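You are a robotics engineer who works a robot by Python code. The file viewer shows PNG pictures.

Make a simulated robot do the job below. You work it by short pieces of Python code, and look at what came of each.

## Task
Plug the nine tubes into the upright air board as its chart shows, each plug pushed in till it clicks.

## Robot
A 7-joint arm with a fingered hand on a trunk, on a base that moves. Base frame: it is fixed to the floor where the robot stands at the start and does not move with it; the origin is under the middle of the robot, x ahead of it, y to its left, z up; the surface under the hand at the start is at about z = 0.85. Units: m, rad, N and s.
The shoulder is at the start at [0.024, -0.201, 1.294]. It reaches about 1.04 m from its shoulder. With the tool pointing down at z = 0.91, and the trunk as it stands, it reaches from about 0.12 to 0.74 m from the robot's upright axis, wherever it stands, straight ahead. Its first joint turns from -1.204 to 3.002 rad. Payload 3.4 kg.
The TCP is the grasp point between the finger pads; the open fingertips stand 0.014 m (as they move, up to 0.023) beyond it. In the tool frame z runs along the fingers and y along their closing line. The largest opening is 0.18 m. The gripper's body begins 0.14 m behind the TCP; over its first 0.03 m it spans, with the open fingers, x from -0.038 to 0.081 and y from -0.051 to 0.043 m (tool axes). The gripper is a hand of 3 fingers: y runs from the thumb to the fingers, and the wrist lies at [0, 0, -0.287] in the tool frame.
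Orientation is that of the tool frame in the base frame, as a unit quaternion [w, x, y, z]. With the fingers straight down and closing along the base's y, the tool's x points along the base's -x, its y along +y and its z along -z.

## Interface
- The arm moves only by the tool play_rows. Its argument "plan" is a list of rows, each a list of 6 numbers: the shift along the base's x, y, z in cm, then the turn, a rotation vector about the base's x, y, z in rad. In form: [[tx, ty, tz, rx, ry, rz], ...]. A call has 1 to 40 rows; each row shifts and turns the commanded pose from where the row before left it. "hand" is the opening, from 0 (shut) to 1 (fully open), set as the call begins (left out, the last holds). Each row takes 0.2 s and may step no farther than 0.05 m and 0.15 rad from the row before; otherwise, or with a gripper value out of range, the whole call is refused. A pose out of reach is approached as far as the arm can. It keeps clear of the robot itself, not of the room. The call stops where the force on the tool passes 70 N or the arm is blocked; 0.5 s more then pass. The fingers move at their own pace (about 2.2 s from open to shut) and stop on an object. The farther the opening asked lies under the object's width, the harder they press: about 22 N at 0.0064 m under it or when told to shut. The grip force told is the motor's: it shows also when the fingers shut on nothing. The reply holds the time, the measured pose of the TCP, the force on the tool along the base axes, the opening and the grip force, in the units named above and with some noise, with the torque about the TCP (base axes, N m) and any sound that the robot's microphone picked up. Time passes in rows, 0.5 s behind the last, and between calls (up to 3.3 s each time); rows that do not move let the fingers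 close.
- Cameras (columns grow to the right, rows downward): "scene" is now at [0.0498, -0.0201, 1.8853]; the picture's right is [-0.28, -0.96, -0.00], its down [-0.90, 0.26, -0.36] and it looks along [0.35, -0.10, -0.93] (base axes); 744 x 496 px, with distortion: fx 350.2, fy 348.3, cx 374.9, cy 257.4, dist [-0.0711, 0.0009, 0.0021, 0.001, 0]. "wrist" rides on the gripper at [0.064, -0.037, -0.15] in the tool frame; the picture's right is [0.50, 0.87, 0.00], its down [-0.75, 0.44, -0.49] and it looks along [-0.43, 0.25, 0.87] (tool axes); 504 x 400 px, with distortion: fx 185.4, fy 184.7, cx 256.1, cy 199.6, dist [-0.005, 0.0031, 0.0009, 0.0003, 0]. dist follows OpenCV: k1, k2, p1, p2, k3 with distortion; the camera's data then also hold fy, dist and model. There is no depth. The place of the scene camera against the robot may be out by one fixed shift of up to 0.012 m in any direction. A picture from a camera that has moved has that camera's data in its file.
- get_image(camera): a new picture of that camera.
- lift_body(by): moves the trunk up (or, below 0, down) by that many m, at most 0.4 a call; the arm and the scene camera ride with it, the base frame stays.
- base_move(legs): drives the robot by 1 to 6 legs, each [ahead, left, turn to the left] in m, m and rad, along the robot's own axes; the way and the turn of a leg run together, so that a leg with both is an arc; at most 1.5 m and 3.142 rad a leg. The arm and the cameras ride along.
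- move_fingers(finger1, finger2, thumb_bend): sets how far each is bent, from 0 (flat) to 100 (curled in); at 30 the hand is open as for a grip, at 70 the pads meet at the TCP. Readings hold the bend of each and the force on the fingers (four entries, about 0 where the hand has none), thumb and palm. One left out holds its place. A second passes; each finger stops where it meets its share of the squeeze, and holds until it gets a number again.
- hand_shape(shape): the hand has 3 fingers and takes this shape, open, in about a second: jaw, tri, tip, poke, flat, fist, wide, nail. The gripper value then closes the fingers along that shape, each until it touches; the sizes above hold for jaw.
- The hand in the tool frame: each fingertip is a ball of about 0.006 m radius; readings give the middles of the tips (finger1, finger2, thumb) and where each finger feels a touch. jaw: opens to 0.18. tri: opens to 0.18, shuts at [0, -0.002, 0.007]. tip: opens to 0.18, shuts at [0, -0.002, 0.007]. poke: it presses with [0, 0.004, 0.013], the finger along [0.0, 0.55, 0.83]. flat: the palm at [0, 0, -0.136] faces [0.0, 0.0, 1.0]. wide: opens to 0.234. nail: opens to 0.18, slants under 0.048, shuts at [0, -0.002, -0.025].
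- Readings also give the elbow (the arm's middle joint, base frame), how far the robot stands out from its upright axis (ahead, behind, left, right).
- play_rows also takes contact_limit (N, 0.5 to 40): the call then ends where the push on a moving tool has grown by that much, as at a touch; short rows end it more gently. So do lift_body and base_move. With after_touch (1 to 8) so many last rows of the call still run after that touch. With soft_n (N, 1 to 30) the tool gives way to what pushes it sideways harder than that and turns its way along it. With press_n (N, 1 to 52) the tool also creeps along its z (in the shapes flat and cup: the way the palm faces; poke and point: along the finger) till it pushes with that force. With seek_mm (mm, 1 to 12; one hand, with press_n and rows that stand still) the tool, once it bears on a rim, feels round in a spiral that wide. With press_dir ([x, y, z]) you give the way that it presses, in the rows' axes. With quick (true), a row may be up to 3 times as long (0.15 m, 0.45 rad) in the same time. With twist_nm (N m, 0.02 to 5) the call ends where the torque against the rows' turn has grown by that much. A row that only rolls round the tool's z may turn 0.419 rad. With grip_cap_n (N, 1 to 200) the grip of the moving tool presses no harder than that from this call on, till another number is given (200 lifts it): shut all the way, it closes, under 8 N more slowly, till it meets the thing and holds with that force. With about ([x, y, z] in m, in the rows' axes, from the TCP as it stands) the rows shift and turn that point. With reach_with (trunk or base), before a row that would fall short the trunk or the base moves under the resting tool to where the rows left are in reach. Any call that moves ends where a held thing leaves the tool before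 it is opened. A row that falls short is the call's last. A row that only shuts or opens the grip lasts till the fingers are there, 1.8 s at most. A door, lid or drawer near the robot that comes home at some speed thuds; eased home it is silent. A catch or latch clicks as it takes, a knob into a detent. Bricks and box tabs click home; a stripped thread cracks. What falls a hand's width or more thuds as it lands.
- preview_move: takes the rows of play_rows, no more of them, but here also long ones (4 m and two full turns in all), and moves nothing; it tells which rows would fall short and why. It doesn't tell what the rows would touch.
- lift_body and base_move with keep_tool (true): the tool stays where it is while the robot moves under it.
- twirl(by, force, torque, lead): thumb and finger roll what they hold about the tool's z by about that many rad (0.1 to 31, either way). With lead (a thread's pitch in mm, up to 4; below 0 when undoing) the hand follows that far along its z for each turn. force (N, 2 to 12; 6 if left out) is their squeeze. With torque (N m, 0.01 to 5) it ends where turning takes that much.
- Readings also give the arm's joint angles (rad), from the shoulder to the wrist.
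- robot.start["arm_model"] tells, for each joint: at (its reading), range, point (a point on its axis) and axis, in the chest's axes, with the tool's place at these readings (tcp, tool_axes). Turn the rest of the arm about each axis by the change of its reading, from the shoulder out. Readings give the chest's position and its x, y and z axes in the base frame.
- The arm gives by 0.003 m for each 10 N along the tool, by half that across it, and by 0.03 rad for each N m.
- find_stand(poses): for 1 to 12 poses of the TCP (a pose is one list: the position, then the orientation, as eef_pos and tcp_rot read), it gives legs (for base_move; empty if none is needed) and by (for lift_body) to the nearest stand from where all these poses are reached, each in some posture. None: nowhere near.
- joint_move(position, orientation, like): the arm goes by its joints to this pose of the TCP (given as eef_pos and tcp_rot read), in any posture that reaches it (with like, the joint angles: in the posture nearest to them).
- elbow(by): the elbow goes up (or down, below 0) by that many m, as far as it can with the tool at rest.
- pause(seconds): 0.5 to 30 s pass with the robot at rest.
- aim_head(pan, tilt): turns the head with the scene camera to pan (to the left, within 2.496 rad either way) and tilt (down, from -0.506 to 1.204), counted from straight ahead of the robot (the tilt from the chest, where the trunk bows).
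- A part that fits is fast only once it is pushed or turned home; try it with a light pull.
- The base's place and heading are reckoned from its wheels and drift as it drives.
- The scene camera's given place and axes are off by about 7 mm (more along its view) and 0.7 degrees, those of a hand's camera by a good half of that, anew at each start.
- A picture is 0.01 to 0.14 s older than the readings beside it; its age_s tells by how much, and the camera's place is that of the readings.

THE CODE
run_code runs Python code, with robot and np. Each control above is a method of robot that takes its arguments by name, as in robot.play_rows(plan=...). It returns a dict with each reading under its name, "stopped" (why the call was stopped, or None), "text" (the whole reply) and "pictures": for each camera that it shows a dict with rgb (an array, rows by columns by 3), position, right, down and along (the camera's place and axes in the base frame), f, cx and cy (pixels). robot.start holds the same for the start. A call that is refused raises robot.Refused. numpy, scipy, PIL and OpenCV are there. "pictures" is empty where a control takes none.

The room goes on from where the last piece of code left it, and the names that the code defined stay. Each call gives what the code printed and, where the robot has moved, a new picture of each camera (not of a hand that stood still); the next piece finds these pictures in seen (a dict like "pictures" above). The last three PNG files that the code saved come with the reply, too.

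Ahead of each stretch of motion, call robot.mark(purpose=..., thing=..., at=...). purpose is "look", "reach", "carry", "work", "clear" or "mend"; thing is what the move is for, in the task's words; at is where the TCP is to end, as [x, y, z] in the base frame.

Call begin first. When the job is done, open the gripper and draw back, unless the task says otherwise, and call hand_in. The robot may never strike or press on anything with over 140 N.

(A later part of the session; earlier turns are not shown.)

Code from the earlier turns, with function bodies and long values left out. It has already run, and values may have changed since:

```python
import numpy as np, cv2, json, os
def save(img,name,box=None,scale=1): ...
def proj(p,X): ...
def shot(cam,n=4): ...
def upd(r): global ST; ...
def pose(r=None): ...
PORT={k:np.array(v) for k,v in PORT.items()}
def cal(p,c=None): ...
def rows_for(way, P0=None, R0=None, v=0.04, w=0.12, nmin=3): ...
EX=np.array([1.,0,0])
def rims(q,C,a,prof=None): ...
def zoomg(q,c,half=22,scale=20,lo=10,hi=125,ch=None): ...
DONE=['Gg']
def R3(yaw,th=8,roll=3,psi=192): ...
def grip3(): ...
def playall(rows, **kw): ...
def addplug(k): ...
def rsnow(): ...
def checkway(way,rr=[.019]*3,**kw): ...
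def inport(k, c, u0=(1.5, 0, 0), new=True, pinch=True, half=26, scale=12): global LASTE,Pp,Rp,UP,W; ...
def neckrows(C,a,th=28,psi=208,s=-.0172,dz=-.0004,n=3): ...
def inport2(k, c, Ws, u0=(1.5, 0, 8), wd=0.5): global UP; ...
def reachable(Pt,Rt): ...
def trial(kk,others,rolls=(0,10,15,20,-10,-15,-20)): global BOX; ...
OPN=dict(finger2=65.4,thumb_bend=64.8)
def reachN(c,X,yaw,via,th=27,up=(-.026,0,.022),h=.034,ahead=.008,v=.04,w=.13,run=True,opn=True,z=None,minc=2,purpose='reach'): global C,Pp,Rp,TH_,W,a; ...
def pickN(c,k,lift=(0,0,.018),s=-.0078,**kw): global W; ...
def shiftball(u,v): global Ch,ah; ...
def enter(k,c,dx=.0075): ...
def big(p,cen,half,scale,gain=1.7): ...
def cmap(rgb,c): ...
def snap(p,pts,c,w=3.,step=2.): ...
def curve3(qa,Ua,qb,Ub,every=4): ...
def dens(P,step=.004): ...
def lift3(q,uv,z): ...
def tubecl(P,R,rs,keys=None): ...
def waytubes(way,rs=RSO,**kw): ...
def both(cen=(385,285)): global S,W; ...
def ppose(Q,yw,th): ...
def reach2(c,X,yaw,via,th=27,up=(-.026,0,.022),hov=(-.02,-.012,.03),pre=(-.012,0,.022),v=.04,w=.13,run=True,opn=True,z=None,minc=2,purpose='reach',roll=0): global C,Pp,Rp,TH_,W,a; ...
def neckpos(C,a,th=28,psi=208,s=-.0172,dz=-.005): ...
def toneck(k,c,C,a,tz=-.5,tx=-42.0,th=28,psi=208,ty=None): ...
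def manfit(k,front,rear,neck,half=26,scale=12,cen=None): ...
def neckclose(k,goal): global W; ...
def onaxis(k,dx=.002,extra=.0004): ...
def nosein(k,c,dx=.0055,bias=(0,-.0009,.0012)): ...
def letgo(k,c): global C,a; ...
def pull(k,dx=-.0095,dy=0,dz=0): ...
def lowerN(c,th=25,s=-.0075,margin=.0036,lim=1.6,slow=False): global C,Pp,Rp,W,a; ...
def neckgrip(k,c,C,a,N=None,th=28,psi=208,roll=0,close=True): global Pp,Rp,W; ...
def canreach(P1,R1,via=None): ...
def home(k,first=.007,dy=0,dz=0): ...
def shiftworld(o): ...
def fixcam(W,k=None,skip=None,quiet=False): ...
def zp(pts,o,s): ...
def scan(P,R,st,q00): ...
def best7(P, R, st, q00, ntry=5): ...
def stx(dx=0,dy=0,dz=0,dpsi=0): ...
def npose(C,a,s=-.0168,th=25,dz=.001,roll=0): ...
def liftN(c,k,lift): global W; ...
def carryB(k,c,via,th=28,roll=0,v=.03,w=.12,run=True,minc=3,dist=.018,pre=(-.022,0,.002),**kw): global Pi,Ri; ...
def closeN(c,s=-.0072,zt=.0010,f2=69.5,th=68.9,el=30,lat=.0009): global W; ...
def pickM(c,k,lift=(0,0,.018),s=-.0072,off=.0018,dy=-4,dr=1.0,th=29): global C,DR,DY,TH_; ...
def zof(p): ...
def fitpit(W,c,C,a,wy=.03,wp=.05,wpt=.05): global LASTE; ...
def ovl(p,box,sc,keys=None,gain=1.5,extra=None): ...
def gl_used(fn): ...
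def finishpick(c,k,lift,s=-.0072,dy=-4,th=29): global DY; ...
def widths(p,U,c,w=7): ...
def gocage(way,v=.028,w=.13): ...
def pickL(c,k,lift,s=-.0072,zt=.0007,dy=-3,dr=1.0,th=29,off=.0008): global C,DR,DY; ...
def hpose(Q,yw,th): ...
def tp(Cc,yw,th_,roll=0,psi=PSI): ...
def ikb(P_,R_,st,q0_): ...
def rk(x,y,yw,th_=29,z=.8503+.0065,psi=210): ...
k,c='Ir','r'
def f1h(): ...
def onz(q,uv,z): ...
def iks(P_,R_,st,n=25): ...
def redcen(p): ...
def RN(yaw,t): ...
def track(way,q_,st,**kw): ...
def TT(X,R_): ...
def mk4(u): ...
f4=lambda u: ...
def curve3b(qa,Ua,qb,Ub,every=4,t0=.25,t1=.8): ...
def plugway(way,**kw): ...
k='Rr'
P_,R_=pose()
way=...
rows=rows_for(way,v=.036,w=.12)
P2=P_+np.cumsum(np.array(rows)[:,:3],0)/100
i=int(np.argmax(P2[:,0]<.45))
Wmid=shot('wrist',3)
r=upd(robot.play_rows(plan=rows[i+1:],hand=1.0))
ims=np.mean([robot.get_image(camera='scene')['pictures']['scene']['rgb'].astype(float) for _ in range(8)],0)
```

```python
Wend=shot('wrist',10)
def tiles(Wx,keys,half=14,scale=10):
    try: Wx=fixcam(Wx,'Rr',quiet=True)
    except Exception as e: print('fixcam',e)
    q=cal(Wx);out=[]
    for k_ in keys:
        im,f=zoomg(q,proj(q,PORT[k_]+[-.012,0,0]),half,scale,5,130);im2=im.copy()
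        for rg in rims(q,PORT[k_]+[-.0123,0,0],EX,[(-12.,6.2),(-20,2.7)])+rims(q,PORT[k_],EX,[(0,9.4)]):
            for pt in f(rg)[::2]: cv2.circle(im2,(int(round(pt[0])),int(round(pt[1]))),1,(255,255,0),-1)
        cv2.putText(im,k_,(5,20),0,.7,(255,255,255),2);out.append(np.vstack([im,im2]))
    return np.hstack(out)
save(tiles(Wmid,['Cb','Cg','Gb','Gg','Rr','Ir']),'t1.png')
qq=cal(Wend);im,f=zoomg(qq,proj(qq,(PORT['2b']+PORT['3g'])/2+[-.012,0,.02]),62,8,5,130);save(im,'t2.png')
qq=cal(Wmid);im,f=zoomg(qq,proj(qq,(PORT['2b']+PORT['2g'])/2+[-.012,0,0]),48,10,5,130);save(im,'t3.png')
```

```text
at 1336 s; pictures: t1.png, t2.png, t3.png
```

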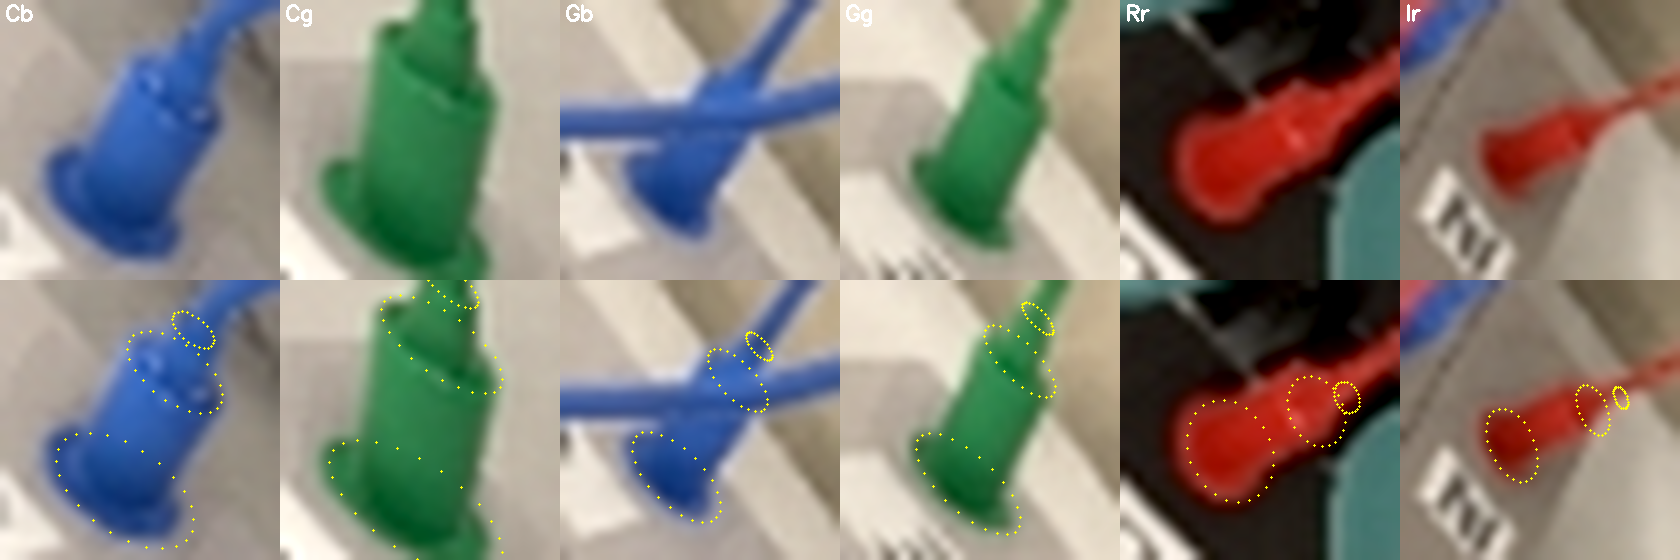

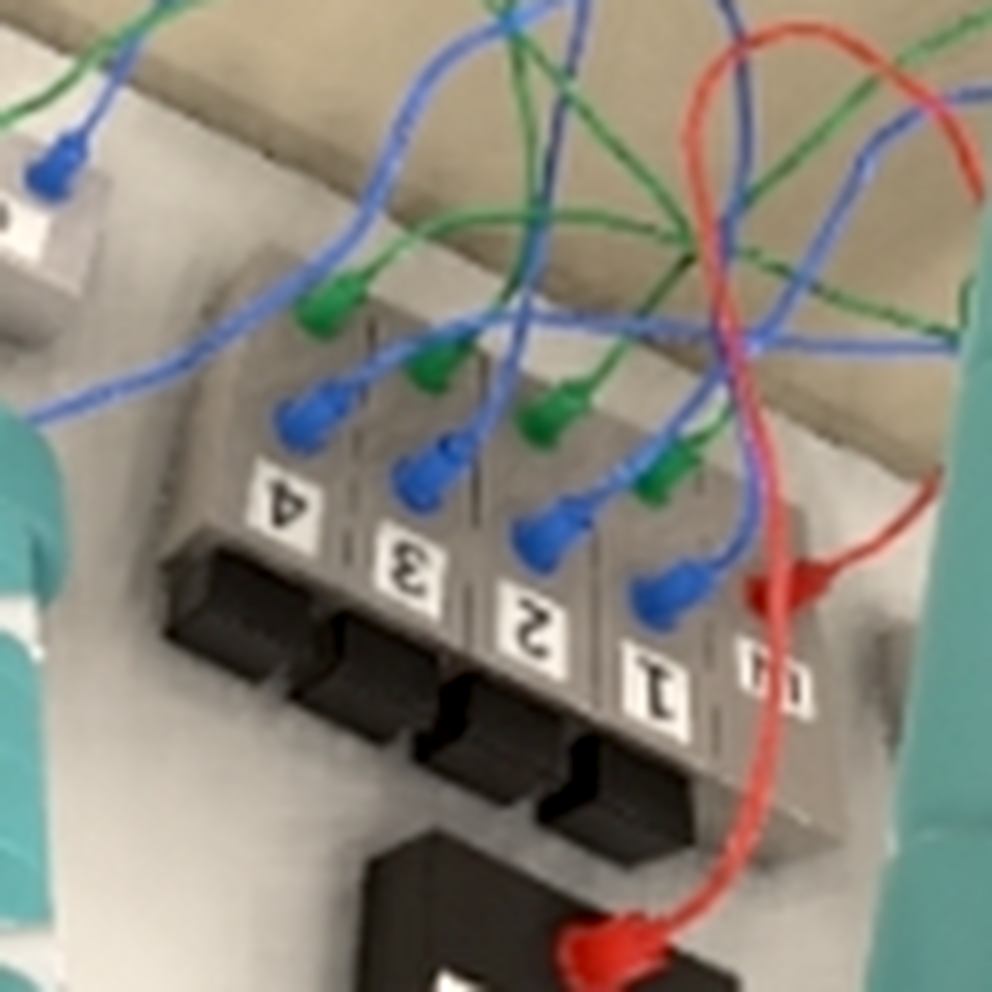

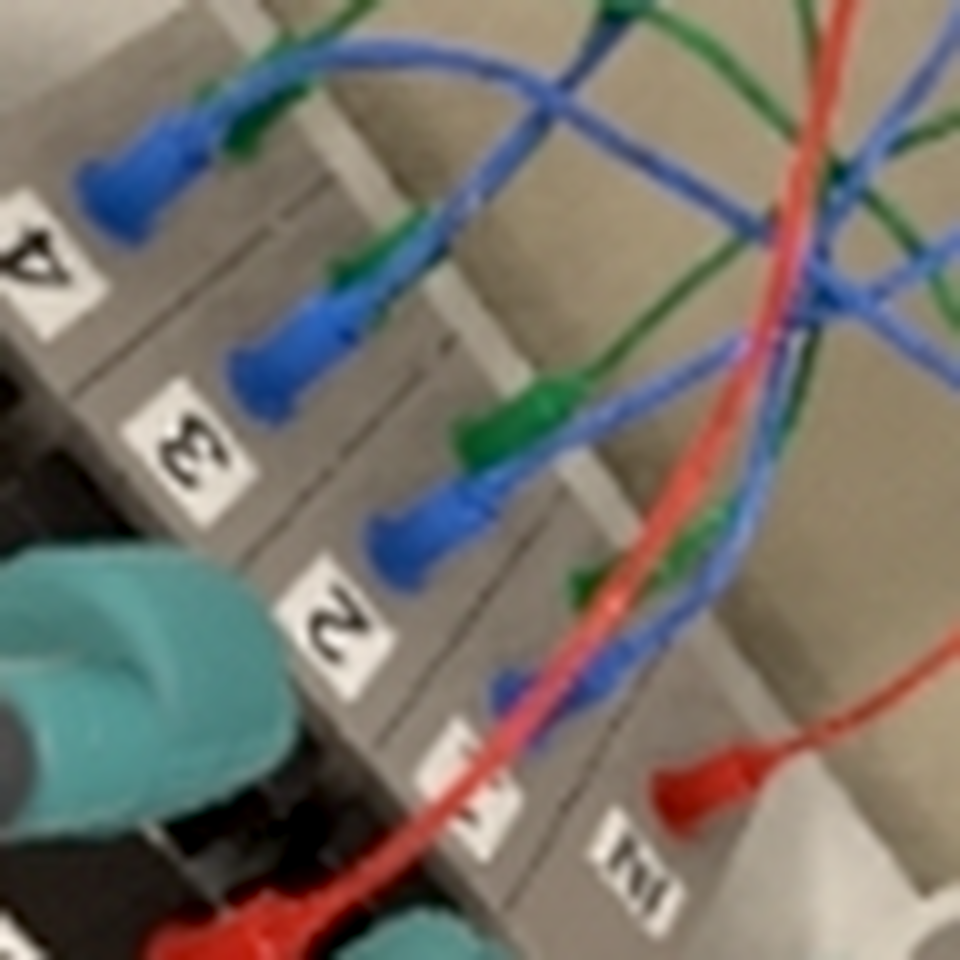

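Request:
hand_in()

```text
Handed in.
```

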